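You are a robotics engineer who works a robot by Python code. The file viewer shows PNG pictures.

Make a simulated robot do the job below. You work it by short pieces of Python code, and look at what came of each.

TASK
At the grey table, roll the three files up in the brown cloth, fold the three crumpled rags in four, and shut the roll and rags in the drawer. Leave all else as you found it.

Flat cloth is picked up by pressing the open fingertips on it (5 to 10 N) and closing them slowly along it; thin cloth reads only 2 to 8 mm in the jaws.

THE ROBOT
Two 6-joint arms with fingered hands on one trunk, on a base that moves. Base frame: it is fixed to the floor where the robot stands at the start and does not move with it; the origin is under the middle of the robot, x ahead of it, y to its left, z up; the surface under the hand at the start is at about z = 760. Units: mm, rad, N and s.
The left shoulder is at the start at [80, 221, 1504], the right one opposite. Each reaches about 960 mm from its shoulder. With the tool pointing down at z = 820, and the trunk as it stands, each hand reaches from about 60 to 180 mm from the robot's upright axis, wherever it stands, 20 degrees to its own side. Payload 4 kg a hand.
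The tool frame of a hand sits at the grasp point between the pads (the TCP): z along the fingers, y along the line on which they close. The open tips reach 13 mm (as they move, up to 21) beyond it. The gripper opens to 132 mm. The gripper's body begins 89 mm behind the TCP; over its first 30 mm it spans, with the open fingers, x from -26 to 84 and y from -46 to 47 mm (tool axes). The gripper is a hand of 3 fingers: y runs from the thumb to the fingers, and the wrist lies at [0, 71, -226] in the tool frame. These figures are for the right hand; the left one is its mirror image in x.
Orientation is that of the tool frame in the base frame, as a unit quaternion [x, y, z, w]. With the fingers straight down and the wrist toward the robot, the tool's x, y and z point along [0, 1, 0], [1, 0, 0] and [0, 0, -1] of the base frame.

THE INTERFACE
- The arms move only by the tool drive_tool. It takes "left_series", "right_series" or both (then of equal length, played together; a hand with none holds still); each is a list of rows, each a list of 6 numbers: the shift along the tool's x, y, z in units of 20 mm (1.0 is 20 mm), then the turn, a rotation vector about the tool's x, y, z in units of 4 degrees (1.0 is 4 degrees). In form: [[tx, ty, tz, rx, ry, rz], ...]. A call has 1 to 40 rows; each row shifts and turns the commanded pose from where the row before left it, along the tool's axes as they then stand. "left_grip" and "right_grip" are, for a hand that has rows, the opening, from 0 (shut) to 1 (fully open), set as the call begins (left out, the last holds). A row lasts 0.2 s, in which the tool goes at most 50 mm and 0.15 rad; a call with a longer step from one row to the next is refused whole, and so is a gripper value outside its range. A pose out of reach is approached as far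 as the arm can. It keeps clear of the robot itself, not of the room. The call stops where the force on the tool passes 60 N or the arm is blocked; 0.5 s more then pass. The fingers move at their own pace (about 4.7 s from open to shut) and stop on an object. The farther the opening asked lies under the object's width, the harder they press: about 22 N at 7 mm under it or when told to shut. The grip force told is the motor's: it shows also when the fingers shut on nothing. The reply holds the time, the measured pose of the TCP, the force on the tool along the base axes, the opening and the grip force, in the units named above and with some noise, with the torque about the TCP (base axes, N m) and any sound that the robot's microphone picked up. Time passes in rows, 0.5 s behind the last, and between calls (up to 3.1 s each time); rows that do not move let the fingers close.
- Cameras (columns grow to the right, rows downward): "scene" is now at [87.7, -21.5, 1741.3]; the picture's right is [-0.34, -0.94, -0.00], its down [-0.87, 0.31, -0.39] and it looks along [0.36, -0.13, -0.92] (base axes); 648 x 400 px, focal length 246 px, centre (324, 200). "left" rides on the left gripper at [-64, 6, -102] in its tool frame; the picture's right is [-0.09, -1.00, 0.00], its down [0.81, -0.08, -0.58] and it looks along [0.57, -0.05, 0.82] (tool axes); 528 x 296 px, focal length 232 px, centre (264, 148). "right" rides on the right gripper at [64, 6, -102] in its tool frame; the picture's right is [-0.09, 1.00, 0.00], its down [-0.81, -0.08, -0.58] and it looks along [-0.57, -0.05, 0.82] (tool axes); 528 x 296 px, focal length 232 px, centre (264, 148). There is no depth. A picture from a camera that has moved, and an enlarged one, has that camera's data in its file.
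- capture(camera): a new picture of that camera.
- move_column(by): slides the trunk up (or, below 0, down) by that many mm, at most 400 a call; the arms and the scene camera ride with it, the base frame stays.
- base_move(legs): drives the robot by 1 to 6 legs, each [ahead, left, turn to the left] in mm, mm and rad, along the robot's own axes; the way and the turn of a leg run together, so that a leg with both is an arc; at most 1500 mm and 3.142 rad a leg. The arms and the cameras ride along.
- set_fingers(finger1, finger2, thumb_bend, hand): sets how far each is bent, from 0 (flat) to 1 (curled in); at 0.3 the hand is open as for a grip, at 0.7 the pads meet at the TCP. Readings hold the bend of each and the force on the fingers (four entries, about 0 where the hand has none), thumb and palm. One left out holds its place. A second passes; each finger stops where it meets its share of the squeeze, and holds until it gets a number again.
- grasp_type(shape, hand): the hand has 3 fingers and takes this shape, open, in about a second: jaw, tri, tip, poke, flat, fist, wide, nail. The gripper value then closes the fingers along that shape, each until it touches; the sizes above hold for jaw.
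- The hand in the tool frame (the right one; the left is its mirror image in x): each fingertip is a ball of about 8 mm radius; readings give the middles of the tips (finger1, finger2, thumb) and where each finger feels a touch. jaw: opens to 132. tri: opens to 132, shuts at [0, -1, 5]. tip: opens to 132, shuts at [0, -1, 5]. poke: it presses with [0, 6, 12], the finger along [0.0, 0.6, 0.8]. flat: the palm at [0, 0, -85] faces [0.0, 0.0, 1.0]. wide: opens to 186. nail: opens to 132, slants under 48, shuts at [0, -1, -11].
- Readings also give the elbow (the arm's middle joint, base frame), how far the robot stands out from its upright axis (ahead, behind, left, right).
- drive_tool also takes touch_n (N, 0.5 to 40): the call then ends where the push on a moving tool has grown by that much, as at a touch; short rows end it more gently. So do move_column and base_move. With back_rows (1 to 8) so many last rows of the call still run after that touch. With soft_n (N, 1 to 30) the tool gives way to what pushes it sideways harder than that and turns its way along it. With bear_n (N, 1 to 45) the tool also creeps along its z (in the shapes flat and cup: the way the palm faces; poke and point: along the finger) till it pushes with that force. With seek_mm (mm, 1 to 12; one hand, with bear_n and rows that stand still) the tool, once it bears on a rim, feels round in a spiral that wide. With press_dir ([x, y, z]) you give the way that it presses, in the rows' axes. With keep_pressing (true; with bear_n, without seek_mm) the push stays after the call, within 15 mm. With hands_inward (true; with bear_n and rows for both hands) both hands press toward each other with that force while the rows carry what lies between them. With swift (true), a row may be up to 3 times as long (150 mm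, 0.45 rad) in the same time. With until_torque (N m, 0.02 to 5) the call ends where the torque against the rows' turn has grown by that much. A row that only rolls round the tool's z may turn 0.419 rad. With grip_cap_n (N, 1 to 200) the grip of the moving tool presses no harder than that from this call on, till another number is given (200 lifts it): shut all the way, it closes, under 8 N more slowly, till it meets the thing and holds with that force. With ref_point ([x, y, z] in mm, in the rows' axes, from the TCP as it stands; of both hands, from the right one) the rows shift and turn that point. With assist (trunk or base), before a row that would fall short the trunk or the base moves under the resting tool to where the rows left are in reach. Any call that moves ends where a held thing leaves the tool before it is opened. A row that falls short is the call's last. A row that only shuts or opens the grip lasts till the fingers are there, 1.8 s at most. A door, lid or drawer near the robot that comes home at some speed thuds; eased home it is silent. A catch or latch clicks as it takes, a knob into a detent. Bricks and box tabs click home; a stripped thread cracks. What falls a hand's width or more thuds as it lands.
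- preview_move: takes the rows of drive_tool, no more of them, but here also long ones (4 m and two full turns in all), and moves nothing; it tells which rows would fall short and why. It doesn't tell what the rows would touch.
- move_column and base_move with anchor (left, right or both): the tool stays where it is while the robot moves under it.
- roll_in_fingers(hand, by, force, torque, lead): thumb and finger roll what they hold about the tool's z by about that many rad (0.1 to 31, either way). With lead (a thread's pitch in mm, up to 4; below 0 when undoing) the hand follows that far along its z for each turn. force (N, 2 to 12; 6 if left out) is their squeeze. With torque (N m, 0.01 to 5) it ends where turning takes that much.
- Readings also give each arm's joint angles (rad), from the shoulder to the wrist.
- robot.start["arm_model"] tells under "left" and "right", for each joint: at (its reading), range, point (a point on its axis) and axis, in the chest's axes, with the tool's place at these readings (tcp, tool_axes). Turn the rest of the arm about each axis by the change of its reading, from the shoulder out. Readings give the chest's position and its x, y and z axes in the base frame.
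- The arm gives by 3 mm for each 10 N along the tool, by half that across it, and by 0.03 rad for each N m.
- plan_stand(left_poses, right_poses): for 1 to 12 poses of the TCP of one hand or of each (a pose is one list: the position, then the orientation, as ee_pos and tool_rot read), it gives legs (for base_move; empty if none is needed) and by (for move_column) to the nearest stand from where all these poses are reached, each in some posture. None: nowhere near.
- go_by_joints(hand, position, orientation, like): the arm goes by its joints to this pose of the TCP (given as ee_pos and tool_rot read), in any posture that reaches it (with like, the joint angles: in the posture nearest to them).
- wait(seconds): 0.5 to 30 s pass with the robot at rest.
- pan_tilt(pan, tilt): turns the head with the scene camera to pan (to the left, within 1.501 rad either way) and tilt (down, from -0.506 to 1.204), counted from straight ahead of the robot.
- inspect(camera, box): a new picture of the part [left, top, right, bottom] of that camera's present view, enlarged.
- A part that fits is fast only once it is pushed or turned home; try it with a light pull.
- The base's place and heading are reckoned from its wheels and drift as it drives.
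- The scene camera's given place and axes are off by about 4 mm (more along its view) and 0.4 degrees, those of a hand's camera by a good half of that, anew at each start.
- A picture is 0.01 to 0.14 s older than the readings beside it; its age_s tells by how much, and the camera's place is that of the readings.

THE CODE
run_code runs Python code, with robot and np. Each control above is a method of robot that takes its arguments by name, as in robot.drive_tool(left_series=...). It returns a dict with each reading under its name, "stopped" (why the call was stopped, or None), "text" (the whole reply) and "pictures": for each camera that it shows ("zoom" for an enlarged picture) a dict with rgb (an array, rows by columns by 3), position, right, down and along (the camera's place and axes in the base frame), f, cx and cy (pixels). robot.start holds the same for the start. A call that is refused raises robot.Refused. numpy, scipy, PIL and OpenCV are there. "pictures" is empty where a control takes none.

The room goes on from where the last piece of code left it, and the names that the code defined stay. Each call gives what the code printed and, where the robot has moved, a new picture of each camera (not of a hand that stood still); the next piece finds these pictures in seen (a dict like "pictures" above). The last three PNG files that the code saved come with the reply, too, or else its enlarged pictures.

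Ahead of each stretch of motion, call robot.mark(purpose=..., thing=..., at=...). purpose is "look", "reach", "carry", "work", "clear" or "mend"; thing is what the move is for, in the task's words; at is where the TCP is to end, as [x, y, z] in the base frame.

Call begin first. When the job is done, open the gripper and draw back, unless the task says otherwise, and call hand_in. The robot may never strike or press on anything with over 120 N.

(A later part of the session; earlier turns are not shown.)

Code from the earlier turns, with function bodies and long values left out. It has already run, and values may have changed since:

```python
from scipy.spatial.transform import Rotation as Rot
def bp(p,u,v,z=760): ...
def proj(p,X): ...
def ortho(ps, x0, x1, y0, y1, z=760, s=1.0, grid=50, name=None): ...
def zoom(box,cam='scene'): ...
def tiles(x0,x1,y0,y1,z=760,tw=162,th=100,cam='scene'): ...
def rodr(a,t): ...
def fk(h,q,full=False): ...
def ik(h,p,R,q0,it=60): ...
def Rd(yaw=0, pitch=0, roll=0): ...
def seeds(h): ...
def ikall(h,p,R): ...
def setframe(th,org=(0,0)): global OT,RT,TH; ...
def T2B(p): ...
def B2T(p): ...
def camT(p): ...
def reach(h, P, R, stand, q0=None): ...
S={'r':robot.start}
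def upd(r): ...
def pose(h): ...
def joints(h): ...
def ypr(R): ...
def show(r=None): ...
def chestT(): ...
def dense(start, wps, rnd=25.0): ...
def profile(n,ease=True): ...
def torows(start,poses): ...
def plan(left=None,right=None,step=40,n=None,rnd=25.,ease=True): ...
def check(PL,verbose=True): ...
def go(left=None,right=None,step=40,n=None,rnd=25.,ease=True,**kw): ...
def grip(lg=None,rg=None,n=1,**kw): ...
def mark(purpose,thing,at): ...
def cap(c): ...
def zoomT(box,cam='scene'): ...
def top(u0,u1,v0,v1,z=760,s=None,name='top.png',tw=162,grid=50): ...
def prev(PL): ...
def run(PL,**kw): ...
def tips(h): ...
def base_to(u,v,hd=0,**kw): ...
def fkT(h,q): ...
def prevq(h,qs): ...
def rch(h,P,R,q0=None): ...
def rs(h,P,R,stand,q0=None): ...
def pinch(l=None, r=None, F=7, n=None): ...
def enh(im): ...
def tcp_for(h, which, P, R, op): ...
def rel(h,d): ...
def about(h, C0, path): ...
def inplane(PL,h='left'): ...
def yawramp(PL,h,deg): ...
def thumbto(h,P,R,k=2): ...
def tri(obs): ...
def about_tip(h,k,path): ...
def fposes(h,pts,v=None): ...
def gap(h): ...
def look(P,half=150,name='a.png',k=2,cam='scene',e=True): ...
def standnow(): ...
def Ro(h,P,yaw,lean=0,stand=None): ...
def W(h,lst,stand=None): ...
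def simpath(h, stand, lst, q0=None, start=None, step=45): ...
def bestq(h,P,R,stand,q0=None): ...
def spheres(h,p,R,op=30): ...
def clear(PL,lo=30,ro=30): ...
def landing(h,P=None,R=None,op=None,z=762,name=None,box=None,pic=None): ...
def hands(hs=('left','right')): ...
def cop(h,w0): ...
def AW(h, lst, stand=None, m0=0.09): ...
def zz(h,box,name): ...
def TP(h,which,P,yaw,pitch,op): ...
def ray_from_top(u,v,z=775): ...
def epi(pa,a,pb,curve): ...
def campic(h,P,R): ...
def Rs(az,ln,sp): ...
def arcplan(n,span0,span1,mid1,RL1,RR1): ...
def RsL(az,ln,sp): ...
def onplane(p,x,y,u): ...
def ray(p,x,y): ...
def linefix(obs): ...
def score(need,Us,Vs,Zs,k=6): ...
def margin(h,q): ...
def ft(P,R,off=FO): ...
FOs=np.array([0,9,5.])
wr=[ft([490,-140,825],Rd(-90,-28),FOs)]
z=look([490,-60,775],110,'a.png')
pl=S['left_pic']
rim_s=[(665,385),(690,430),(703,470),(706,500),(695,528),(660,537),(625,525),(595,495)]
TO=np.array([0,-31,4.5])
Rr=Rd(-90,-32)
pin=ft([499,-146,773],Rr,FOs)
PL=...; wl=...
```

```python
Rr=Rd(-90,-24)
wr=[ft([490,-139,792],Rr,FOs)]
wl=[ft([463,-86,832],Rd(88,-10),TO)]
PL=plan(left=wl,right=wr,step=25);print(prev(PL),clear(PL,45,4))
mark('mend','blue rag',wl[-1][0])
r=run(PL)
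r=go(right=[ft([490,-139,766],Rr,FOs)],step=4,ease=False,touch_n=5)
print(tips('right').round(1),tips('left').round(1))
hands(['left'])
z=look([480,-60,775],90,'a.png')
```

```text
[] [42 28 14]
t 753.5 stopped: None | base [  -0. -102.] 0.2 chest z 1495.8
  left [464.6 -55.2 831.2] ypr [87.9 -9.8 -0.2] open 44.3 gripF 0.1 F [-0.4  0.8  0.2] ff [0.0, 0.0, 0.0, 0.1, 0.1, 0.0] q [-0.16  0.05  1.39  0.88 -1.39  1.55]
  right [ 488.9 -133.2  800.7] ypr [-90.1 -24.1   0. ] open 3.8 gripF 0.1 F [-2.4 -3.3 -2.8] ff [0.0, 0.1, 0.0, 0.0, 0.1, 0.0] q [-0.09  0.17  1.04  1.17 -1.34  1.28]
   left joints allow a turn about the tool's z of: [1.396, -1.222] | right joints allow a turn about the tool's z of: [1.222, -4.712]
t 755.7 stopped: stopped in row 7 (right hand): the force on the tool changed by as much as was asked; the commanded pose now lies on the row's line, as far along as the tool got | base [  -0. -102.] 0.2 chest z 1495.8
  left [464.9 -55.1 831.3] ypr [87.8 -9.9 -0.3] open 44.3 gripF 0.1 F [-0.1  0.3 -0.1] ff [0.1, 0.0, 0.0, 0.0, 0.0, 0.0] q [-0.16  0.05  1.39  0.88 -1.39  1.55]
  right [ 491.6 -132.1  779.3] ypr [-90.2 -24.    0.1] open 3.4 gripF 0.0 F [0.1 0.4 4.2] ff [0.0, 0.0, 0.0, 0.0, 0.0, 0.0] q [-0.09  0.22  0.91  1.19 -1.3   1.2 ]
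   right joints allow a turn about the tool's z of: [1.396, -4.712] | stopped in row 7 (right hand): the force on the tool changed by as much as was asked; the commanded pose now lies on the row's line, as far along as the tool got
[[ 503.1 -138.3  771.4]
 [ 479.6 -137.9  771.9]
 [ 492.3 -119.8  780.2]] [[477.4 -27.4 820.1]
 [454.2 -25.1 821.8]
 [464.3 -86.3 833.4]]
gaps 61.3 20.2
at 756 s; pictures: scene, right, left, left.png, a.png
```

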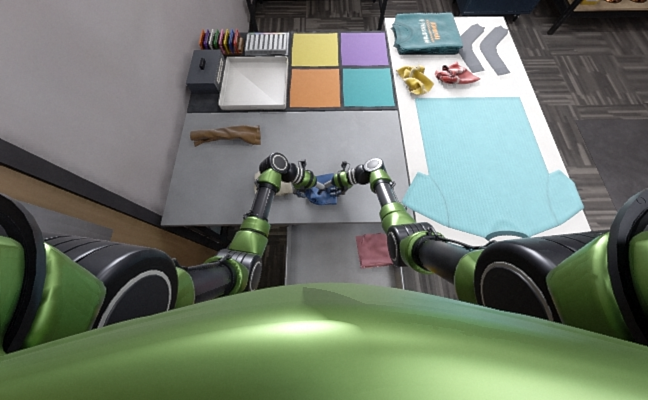

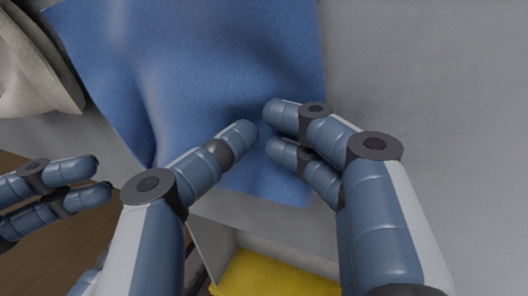

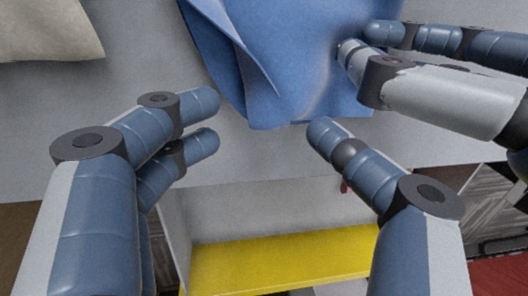

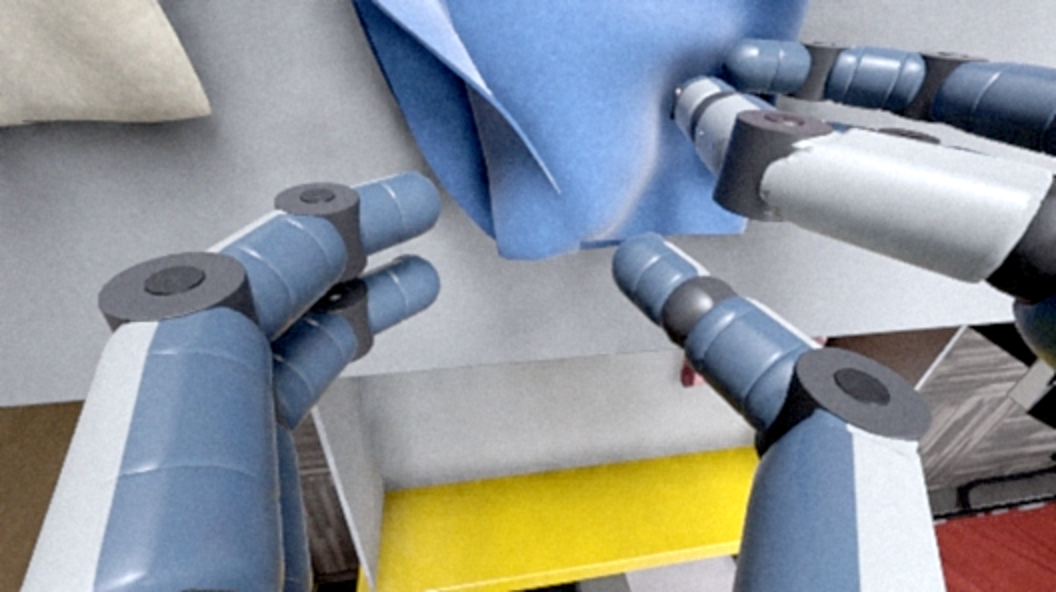

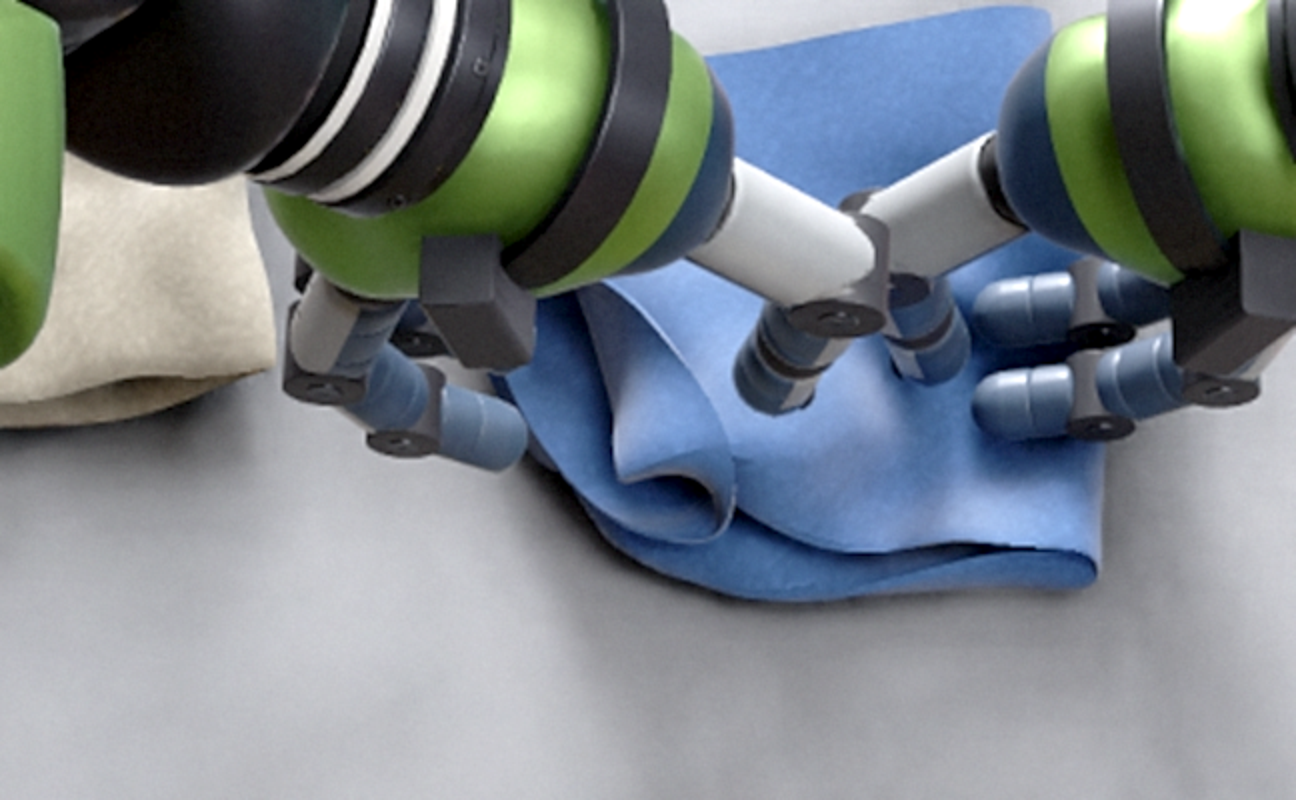

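```python
wl=[ft([462,-84,790],Rd(88,-12),TO),ft([459,-62,788],Rd(88,-9),TO),ft([455,-42,786],Rd(88,-6),TO)]
PL=plan(left=wl,step=10,rnd=6.);print(prev(PL),clear(PL,45,4))
if clear(PL,45,4).min()>4:
    r=run(PL,touch_n=8)
    print(tips('left').round(1))
    hands(['left'])
    z=look([480,-60,775],90,'a.png')
```

```text
[] [19 21 17 13 11 14 21 28 36 42 45]
t 759.8 stopped: None | base [  -0. -102.] 0.2 chest z 1495.9
  left [455.2 -10.6 787. ] ypr [88.1 -5.9 -0. ] open 43.7 gripF 0.1 F [ 0.1 -0.4 -0.4] ff [0.1, 0.0, 0.0, 0.0, 0.1, 0.0] q [-0.09  0.05  1.28  0.82 -1.37  1.43]
  right [ 491.1 -131.7  780. ] ypr [-90.2 -24.1   0.1] open 4.0 gripF 0.1 F [0.1 0.6 5.1] ff [0.0, 0.1, 0.1, 0.0, 0.0, 0.0] q [-0.09  0.22  0.91  1.19 -1.3   1.2 ]
   left joints allow a turn about the tool's z of: [4.712, -1.222]
[[467.6  17.9 777.7]
 [444.5  19.9 779.7]
 [454.8 -41.8 786.9]]
gaps 61.3 20.9
at 760 s; pictures: scene, left, left.png, a.png
```

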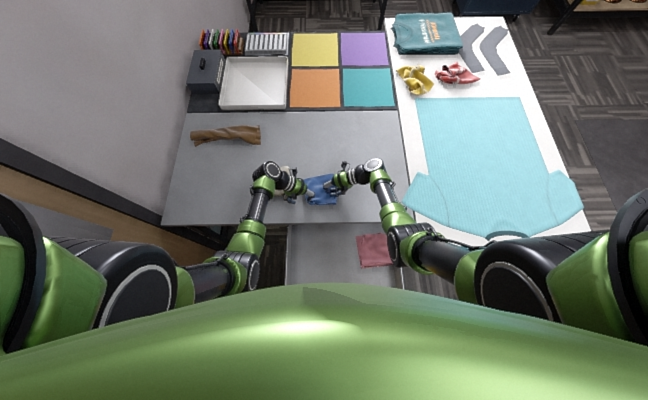

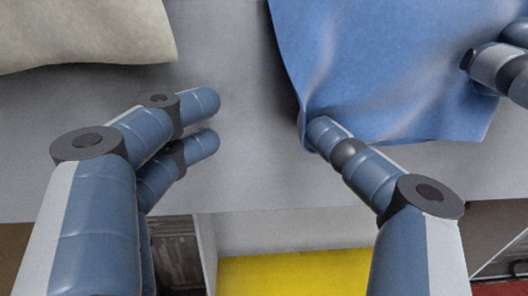

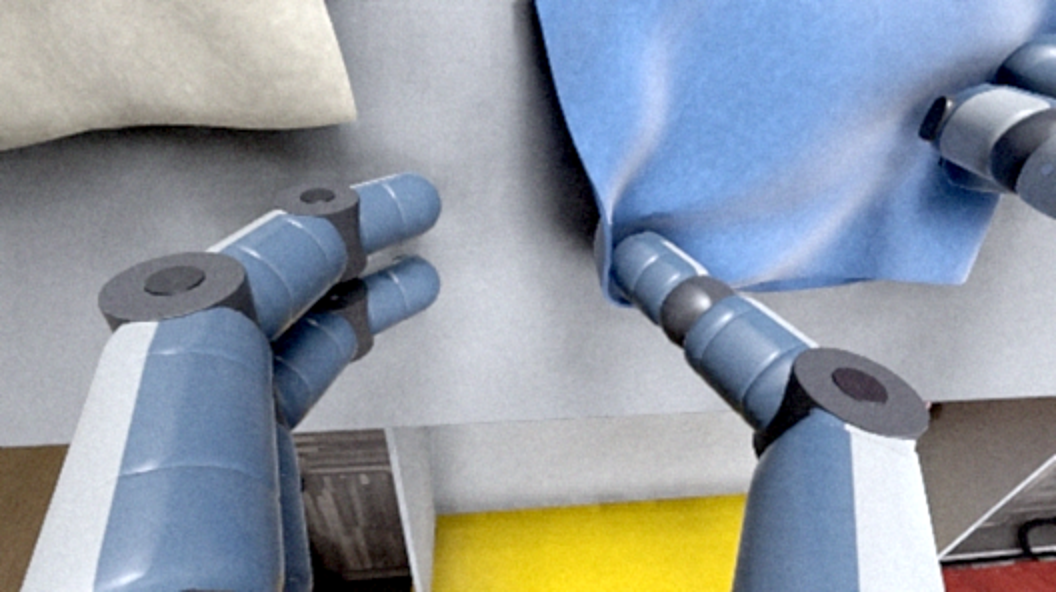

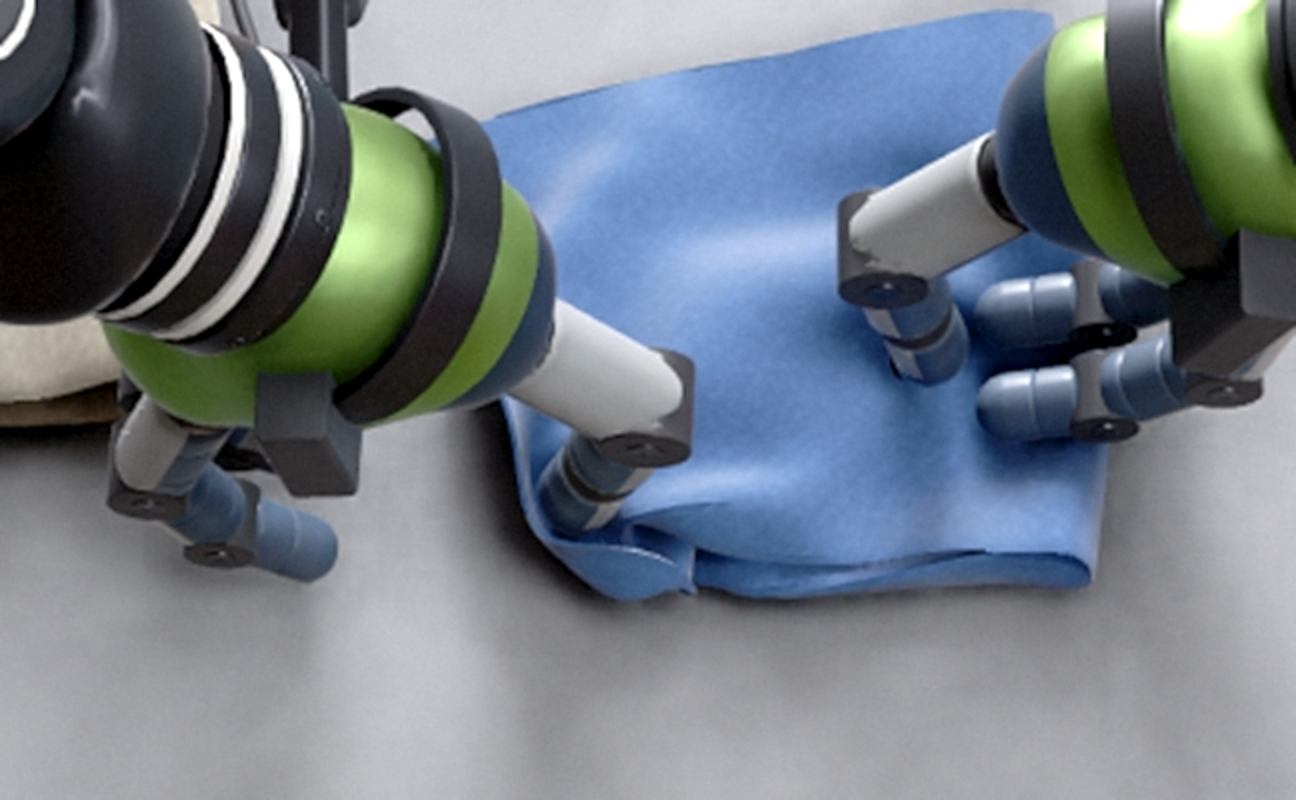

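```python
wl=[ft([441,-28,784],Rd(95,-3),TO),ft([428,-4,781],Rd(100,0),TO)]
PL=plan(left=wl,step=8,rnd=6.);print(prev(PL),clear(PL,45,4))
r=run(PL,touch_n=6)
print(tips('left').round(1))
hands(['left'])
z=look([480,-60,775],90,'a.png')
```

```text
[] [46 48 50 53 56 58 62 67 72 78 82 84]
t 763.0 stopped: None | base [  -0. -102.] 0.2 chest z 1495.9
  left [423.4  25.4 785.8] ypr [100.   -0.3   0. ] open 46.6 gripF 0.1 F [ 2.1 -2.6  0.4] ff [0.0, 0.1, 0.1, 0.0, 0.0, 0.0] q [-0.06 -0.09  1.45  0.72 -1.26  1.61]
  right [ 490.8 -131.8  779.7] ypr [-90.1 -24.1   0. ] open 4.0 gripF 0.1 F [-0.7  2.   5.3] ff [0.1, 0.0, 0.0, 0.1, 0.0, 0.0] q [-0.09  0.22  0.91  1.19 -1.3   1.2 ]
   left joints allow a turn about the tool's z of: [5.061, -1.047]
[[429.5  56.6 779.3]
 [406.5  53.6 781.4]
 [429.2  -7.9 781.7]]
gaps 64.0 20.4
at 763 s; pictures: scene, left, left.png, a.png
```

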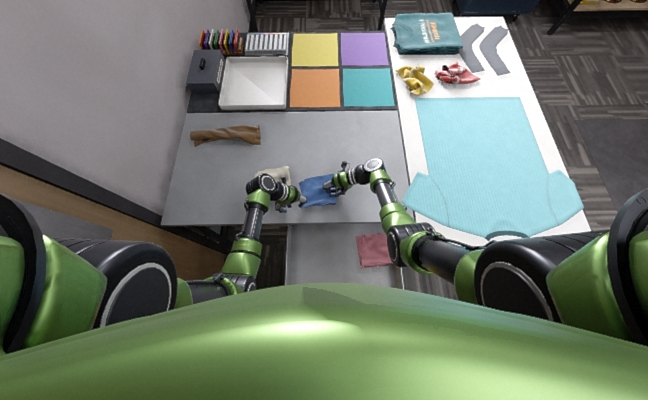

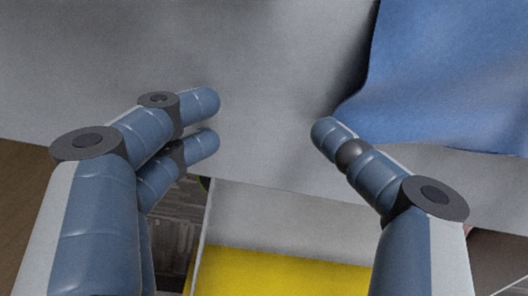

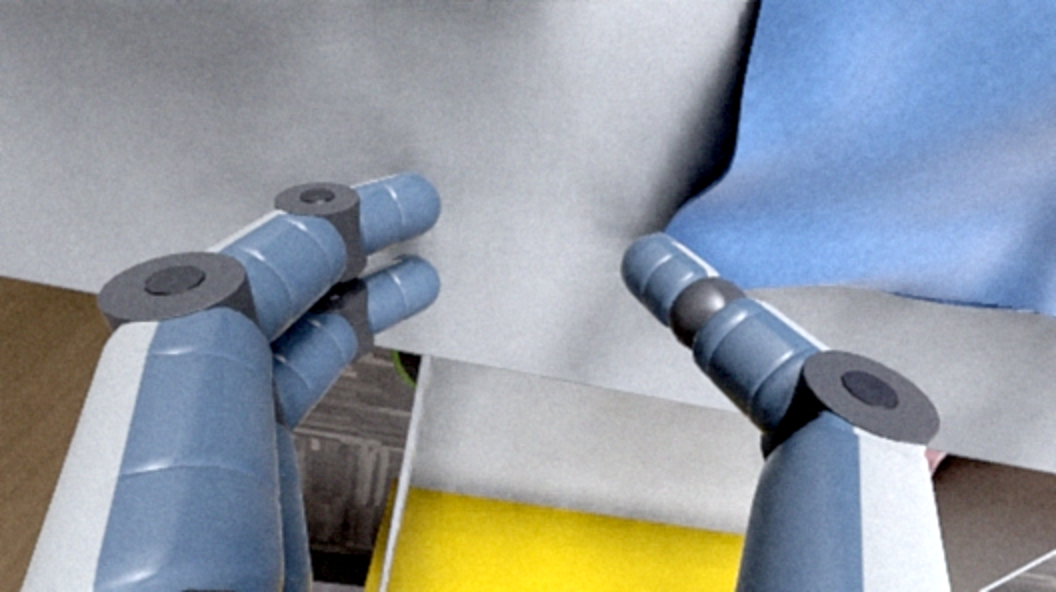

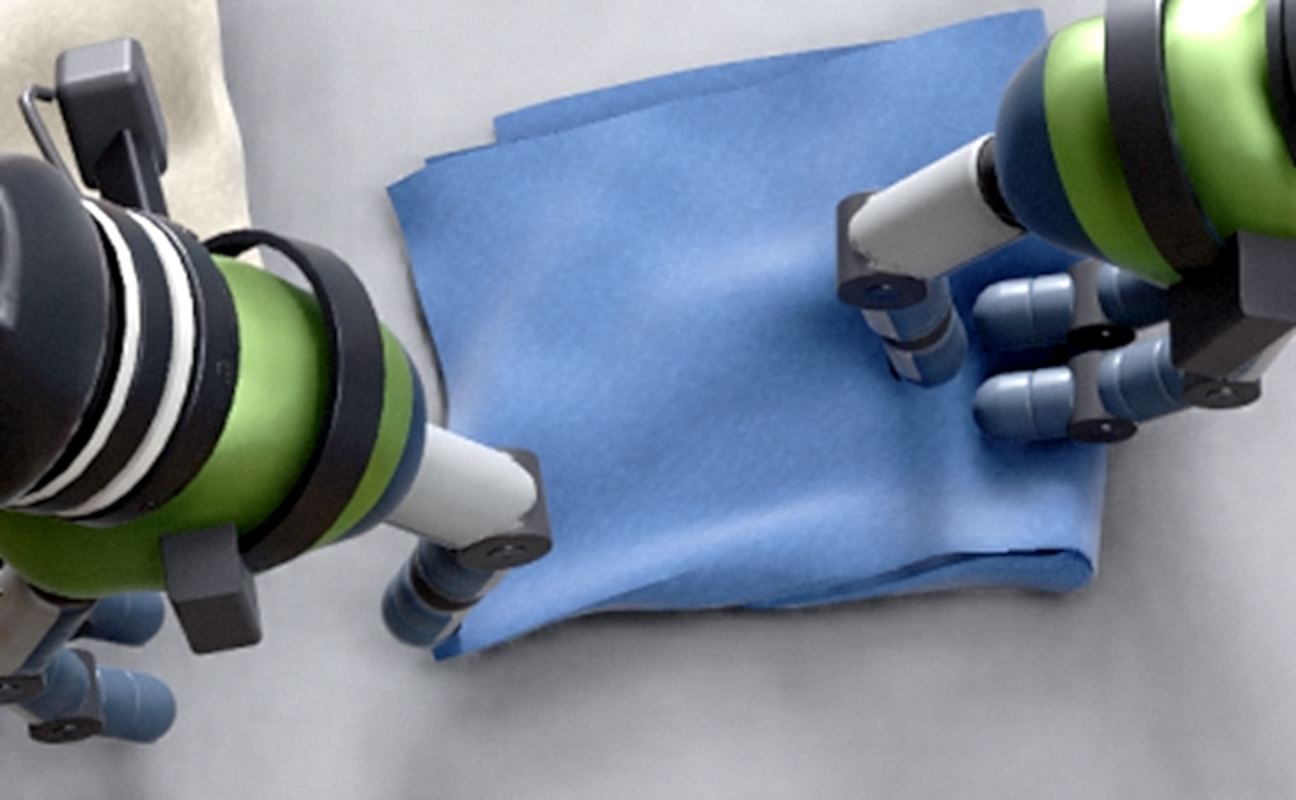

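```python
wl=[ft([432,-12,788],Rd(100,0),TO),ft([430,-8,810],Rd(100,-3),TO)]
mark('clear','blue rag',wl[-1][0])
r=go(left=wl,step=10,rnd=4.,touch_n=6)
hands(['left'])
z=look([480,-60,775],90,'a.png')
```

```text
t 765.1 stopped: None | base [  -0. -102.] 0.2 chest z 1495.9
  left [423.8  23.8 812.6] ypr [100.   -2.7   0.3] open 44.3 gripF 0.1 F [-0.2  0.8 -0.3] ff [0.0, 0.1, 0.1, 0.1, 0.0, 0.1] q [-0.04 -0.11  1.54  0.75 -1.33  1.64]
  right [ 491.  -131.8  780.2] ypr [-90.2 -24.1   0.1] open 4.0 gripF 0.1 F [0.3 0.7 5.9] ff [0.0, 0.0, 0.1, 0.0, 0.0, 0.1] q [-0.09  0.22  0.91  1.19 -1.3   1.2 ]
   left joints allow a turn about the tool's z of: [1.222, -1.047]
gaps 60.9 20.9
at 765 s; pictures: scene, left, left.png, a.png
```

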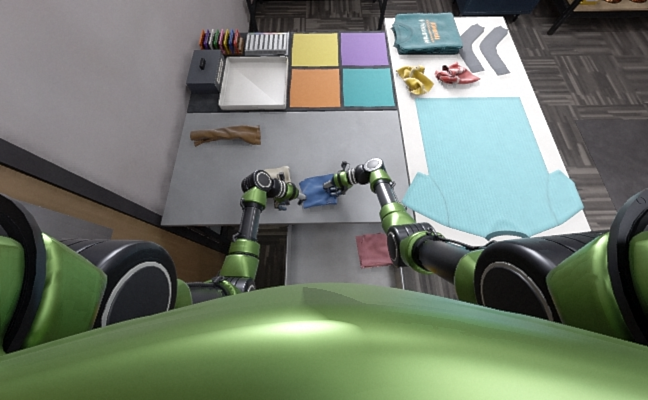

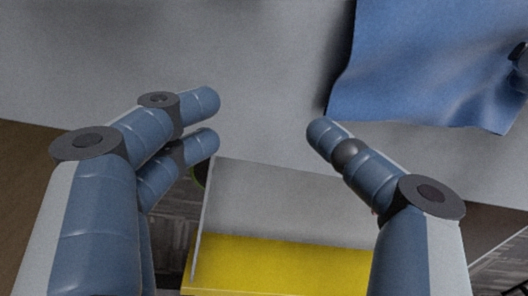

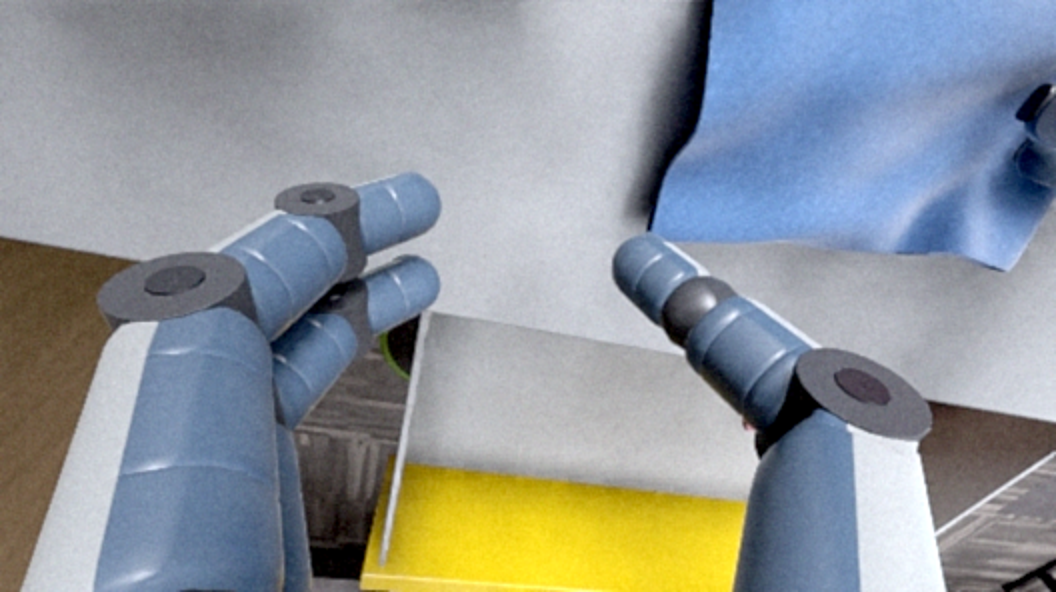

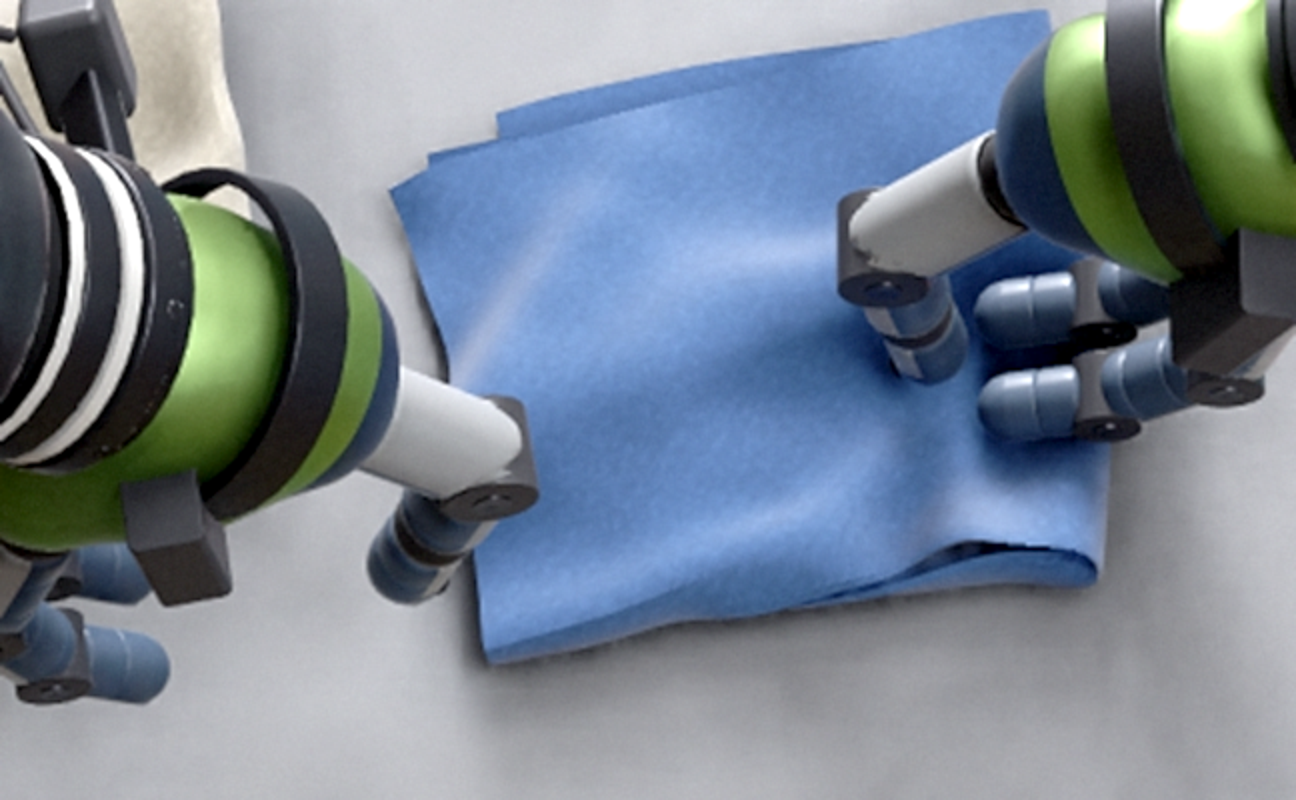

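```python
st=standnow()
for ry,rp in ((-90,-24),(-105,-24),(-120,-22),(-105,-28)):
  pin=ft([508,52,773],Rd(ry,rp),FOs)
  q,ok=reach('right',*pin,st,joints('right'))
  pv=prev(plan(right=[ft([495,-130,830],Rd(-90,-24),FOs),ft([508,52,830],Rd(ry,rp),FOs),pin],step=30))
  o=[]
  for ly,lp in ((90,-12),(90,-22),(105,-18),(75,-18)):
    TO2=np.array([0,-10,4.5])
    ps=[ft([598,v,z],Rd(ly,lp),TO2) for v,z in((28,830),(28,786),(60,786),(120,784),(175,784))]
    PL={'left':ps,'right':[pin]*5}
    m=[reach('left',*p,st,joints('left')) for p in ps]
    o.append((ly,lp,int(clear(PL,4,4).min()),[round(float(margin('left',q_)),2) if k else None for q_,k in m][:2]))
  print(ry,rp,ok,round(margin('right',q),2),[s[:110] for s in pv],o)
```

```text
-90 -24 False -0.15 ['right hand would fall short: row 12 (row 12: the arm is stretched; short by 6.0 mm and 0.0 rad; the last pose '] [(90, -12, -12, [0.48, None]), (90, -22, -7, [0.23, None]), (105, -18, -9, [0.64, 0.31]), (75, -18, -10, [None, None])]
-105 -24 True 0.36 [] [(90, -12, 4, [0.48, None]), (90, -22, 11, [0.23, None]), (105, -18, 7, [0.64, 0.31]), (75, -18, 8, [None, None])]
-120 -22 True 0.52 ['right hand would fall short: row 11, 12 (row 11: the arm would meet the other arm; short by 20.0 mm and 0.0 ra'] [(90, -12, 17, [0.48, None]), (90, -22, 25, [0.23, None]), (105, -18, 10, [0.64, 0.31]), (75, -18, 24, [None, None])]
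-105 -28 True 0.32 [] [(90, -12, 11, [0.48, None]), (90, -22, 18, [0.23, None]), (105, -18, 14, [0.64, 0.31]), (75, -18, 14, [None, None])]
at 765 s; pictures: scene
```

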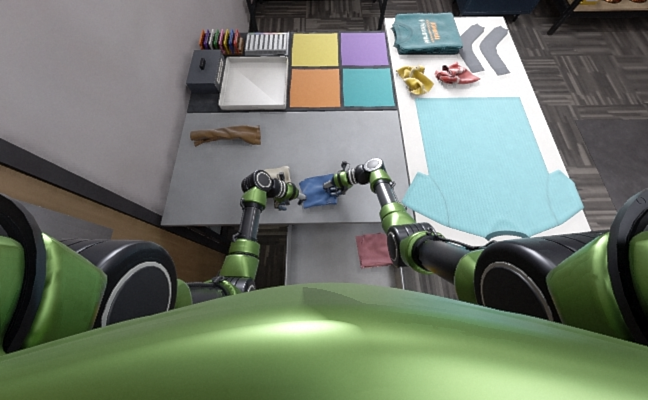

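```python
Rr=Rd(-113,-24)
Rl=Rot.from_euler('y',-8,degrees=True).as_matrix()@Rd(102,-18)
for P in ((596,60,830),(596,60,775),(592,185,775),(592,200,810)):
    q,ok=reach('left',*ft(P,Rl,FOs),st,joints('left'));print(ok,round(margin('left',q),2))
wr=[ft([490,-137,815],Rd(-92,-24),FOs),ft([498,-50,832],Rd(-102,-24),FOs),ft([509,50,815],Rr,FOs)]
wl=[(np.array([455,60,850.]),Rd(100,-8)),(np.array([530,110,858.]),Rd(101,-14)),ft([598,110,850],Rl,FOs)]
PL=plan(left=wl,right=wr,step=35);print(len(PL['left']),prev(PL),clear(PL,30,4))
```

```text
True 0.68
True 0.36
False 0.01
True 0.36
9 [] [93 98 93 78 67 55 44 45 49]
at 765 s; pictures: scene
```

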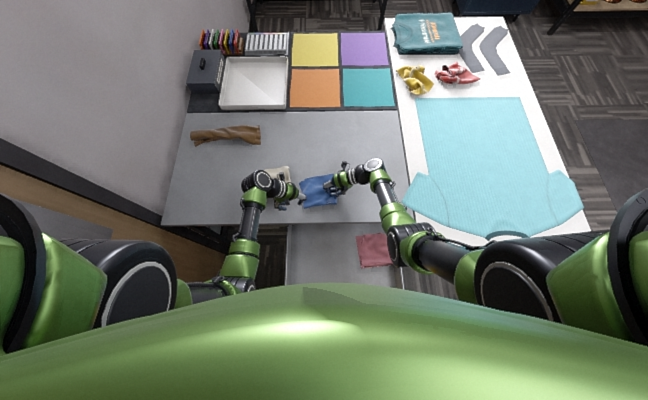

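```python
mark('mend','beige rag',wr[-1][0])
r=run(PL,lg=4)
hands()
z=look([545,110,775],110,'a.png')
```

```text
t 768.3 stopped: None | base [  -0. -102.] 0.2 chest z 1495.8
  left [598.7 102.2 858.3] ypr [ 99.3 -19.4  -8.5] open 3.4 gripF 0.1 F [-0.4  0.   0.4] ff [0.0, 0.1, 0.0, 0.0, 0.1, 0.0] q [ 0.25  0.3   1.07  1.06 -1.44  1.26]
  right [509.8  55.2 820.1] ypr [-1.127e+02 -2.360e+01  1.000e-01] open 3.8 gripF 0.0 F [-0.2 -1.1 -0.1] ff [0.1, 0.0, 0.1, 0.0, 0.0, 0.0] q [-0.57  0.24  1.02  1.2  -0.57  1.71]
   left joints allow a turn about the tool's z of: [4.538, -1.396] | right joints allow a turn about the tool's z of: [0.349, -5.411]
gaps 21.0 21.3
at 768 s; pictures: scene, right, left, left.png, right.png, a.png
```

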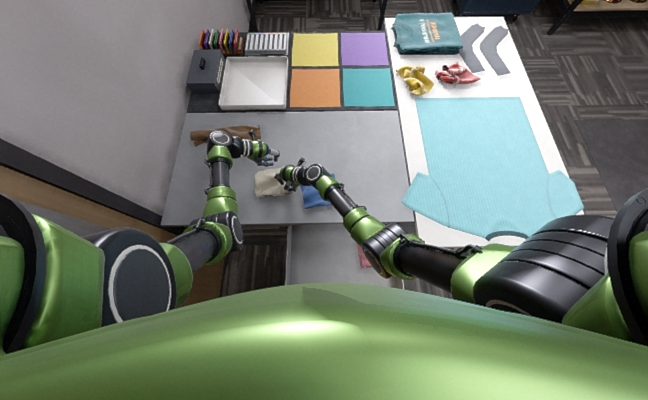

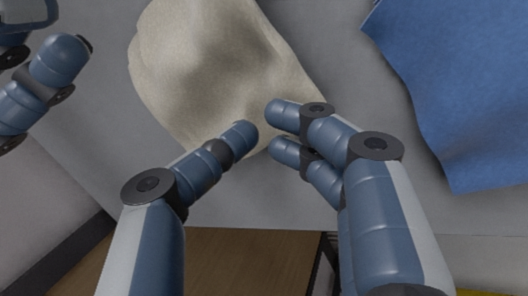

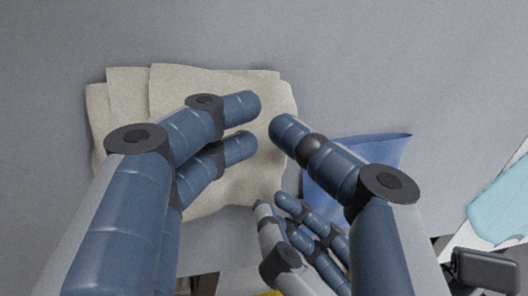

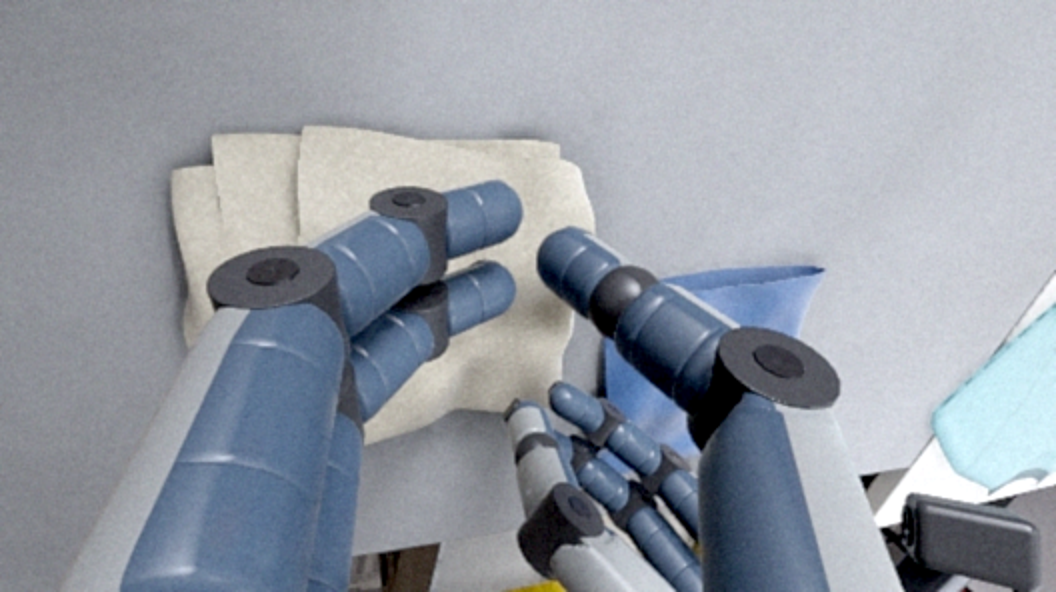

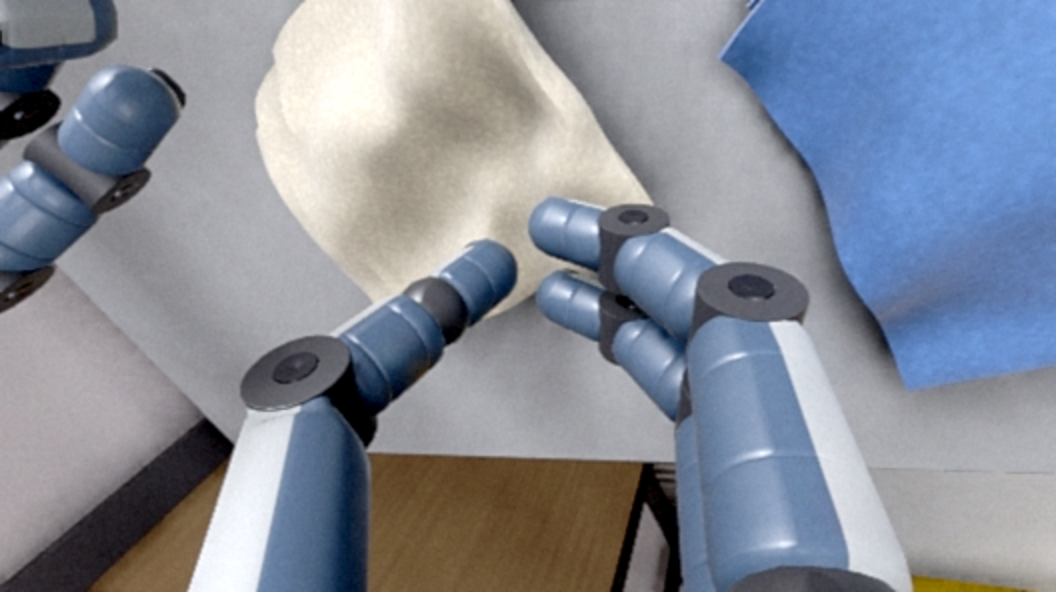

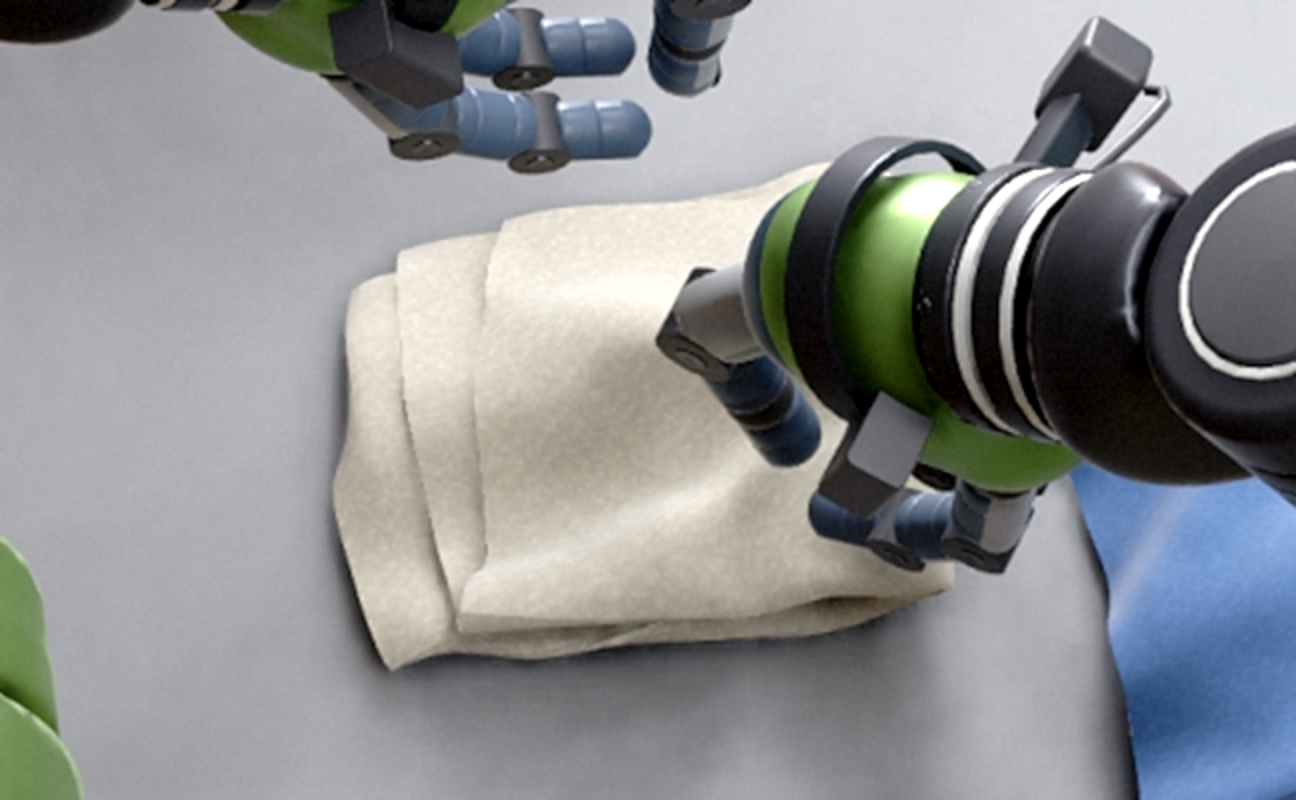

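```python
r=go(right=[ft([511,50,788],Rr,FOs)],step=20)
r=go(right=[ft([511,50,766],Rr,FOs)],step=4,ease=False,touch_n=5)
def RL(lean): return Rot.from_euler('y',-lean,degrees=True).as_matrix()@Rd(102,-18)
wl=[ft([594,58,815],RL(6),FOs),ft([592,58,779],RL(6),FOs),ft([590,80,777],RL(8),FOs),ft([585,140,777.5],RL(12),FOs),ft([582,172,778.5],RL(14),FOs)]
PL=plan(left=wl,step=14,rnd=8.);print(len(PL['left']),prev(PL),clear(PL,4,4))
```

```text
t 769.2 stopped: None | base [  -0. -102.] 0.2 chest z 1495.8
  left [598.8 102.3 858.3] ypr [ 99.3 -19.4  -8.5] open 3.4 gripF 0.0 F [-0.2 -0.   0. ] ff [0.1, 0.1, 0.0, 0.0, 0.0, 0.0] q [ 0.25  0.3   1.07  1.06 -1.44  1.26]
  right [513.9  55.8 796.2] ypr [-113.3  -24.1   -0.2] open 3.8 gripF 0.0 F [-0.6 -1.1 -0.1] ff [0.0, 0.0, 0.1, 0.1, 0.0, 0.1] q [-0.57  0.29  0.87  1.38 -0.54  1.51]
   right joints allow a turn about the tool's z of: [0.349, -1.222]
t 771.1 stopped: stopped in row 6 (right hand): the force on the tool changed by as much as was asked; the commanded pose now lies on the row's line, as far along as the tool got | base [  -0. -102.] 0.2 chest z 1495.8
  left [599.1 102.5 858.1] ypr [ 99.3 -19.4  -8.5] open 3.4 gripF 0.0 F [-0.6  0.3  0.1] ff [0.0, 0.1, 0.0, 0.0, 0.1, 0.0] q [ 0.25  0.31  1.07  1.06 -1.44  1.26]
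  right [514.5  56.6 780. ] ypr [-113.3  -24.1   -0.2] open 3.6 gripF 0.2 F [0.5 0.5 2.4] ff [0.0, 0.0, 0.0, 0.0, 0.1, 0.0] q [-0.57  0.33  0.74  1.51 -0.53  1.36]
   right joints allow a turn about the tool's z of: [0.524, -0.873] | stopped in row 6 (right hand): the force on the tool changed by as much as was asked; the commanded pose now lies on the row's line, as far along as the tool got
17 [] [51 46 40 31 21 13  9  8 11 15 23 28 33 41 50 58 62]
at 771 s; pictures: scene, right
```

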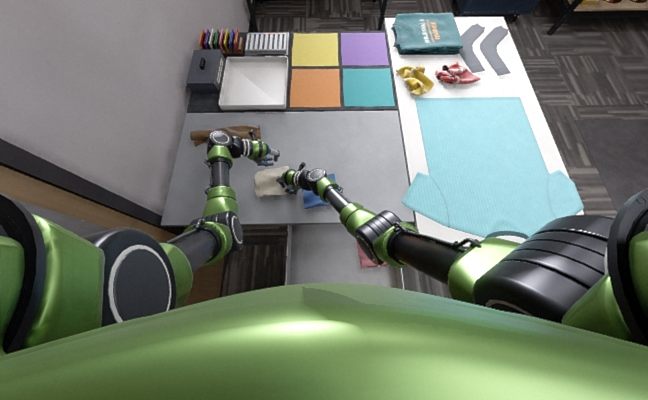

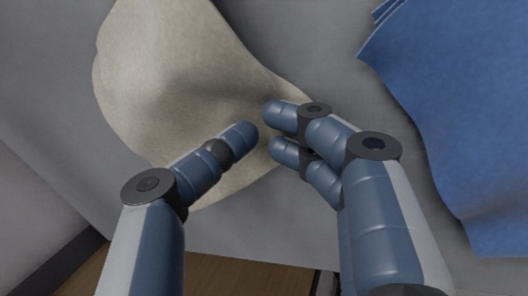

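```python
wl=[ft([597,62,815],RL(5),FOs),ft([595,61,779],RL(5),FOs),ft([591,82,776.5],RL(8),FOs),ft([586,125,777],RL(11),FOs)]
PL=plan(left=wl,step=14,rnd=8.);print(len(PL['left']),prev(PL),clear(PL,4,4))
mark('mend','beige rag',wl[-1][0])
r=run(PL)
print(tips('left').round(1),tips('right').round(1))
hands()
z=look([545,110,775],110,'a.png')
```

```text
14 [] [52 47 43 36 27 20 16 13 13 15 21 27 30 32]
t 774.4 stopped: None | base [  -0. -102.] 0.2 chest z 1495.9
  left [585.6 117.4 784.7] ypr [ 98.2 -20.1 -11.3] open 4.2 gripF 0.0 F [-0.3 -0.6  0.4] ff [0.0, 0.1, 0.0, 0.1, 0.0, 0.1] q [ 0.3   0.39  0.7   1.12 -1.33  0.93]
  right [513.8  56.6 780.4] ypr [-1.132e+02 -2.400e+01 -1.000e-01] open 4.4 gripF 0.0 F [0.5 1.  3.9] ff [0.0, 0.0, 0.0, 0.0, 0.0, 0.0] q [-0.57  0.33  0.75  1.51 -0.53  1.35]
   left joints allow a turn about the tool's z of: [1.571, -1.396]
[[596.9 128.4 778.8]
 [573.9 121.8 774.3]
 [588.  105.6 785. ]] [[522.   44.8 771.8]
 [499.3  55.3 771.9]
 [519.3  67.6 781.3]]
gaps 21.4 21.7
at 774 s; pictures: scene, left, left.png, right.png, a.png
```

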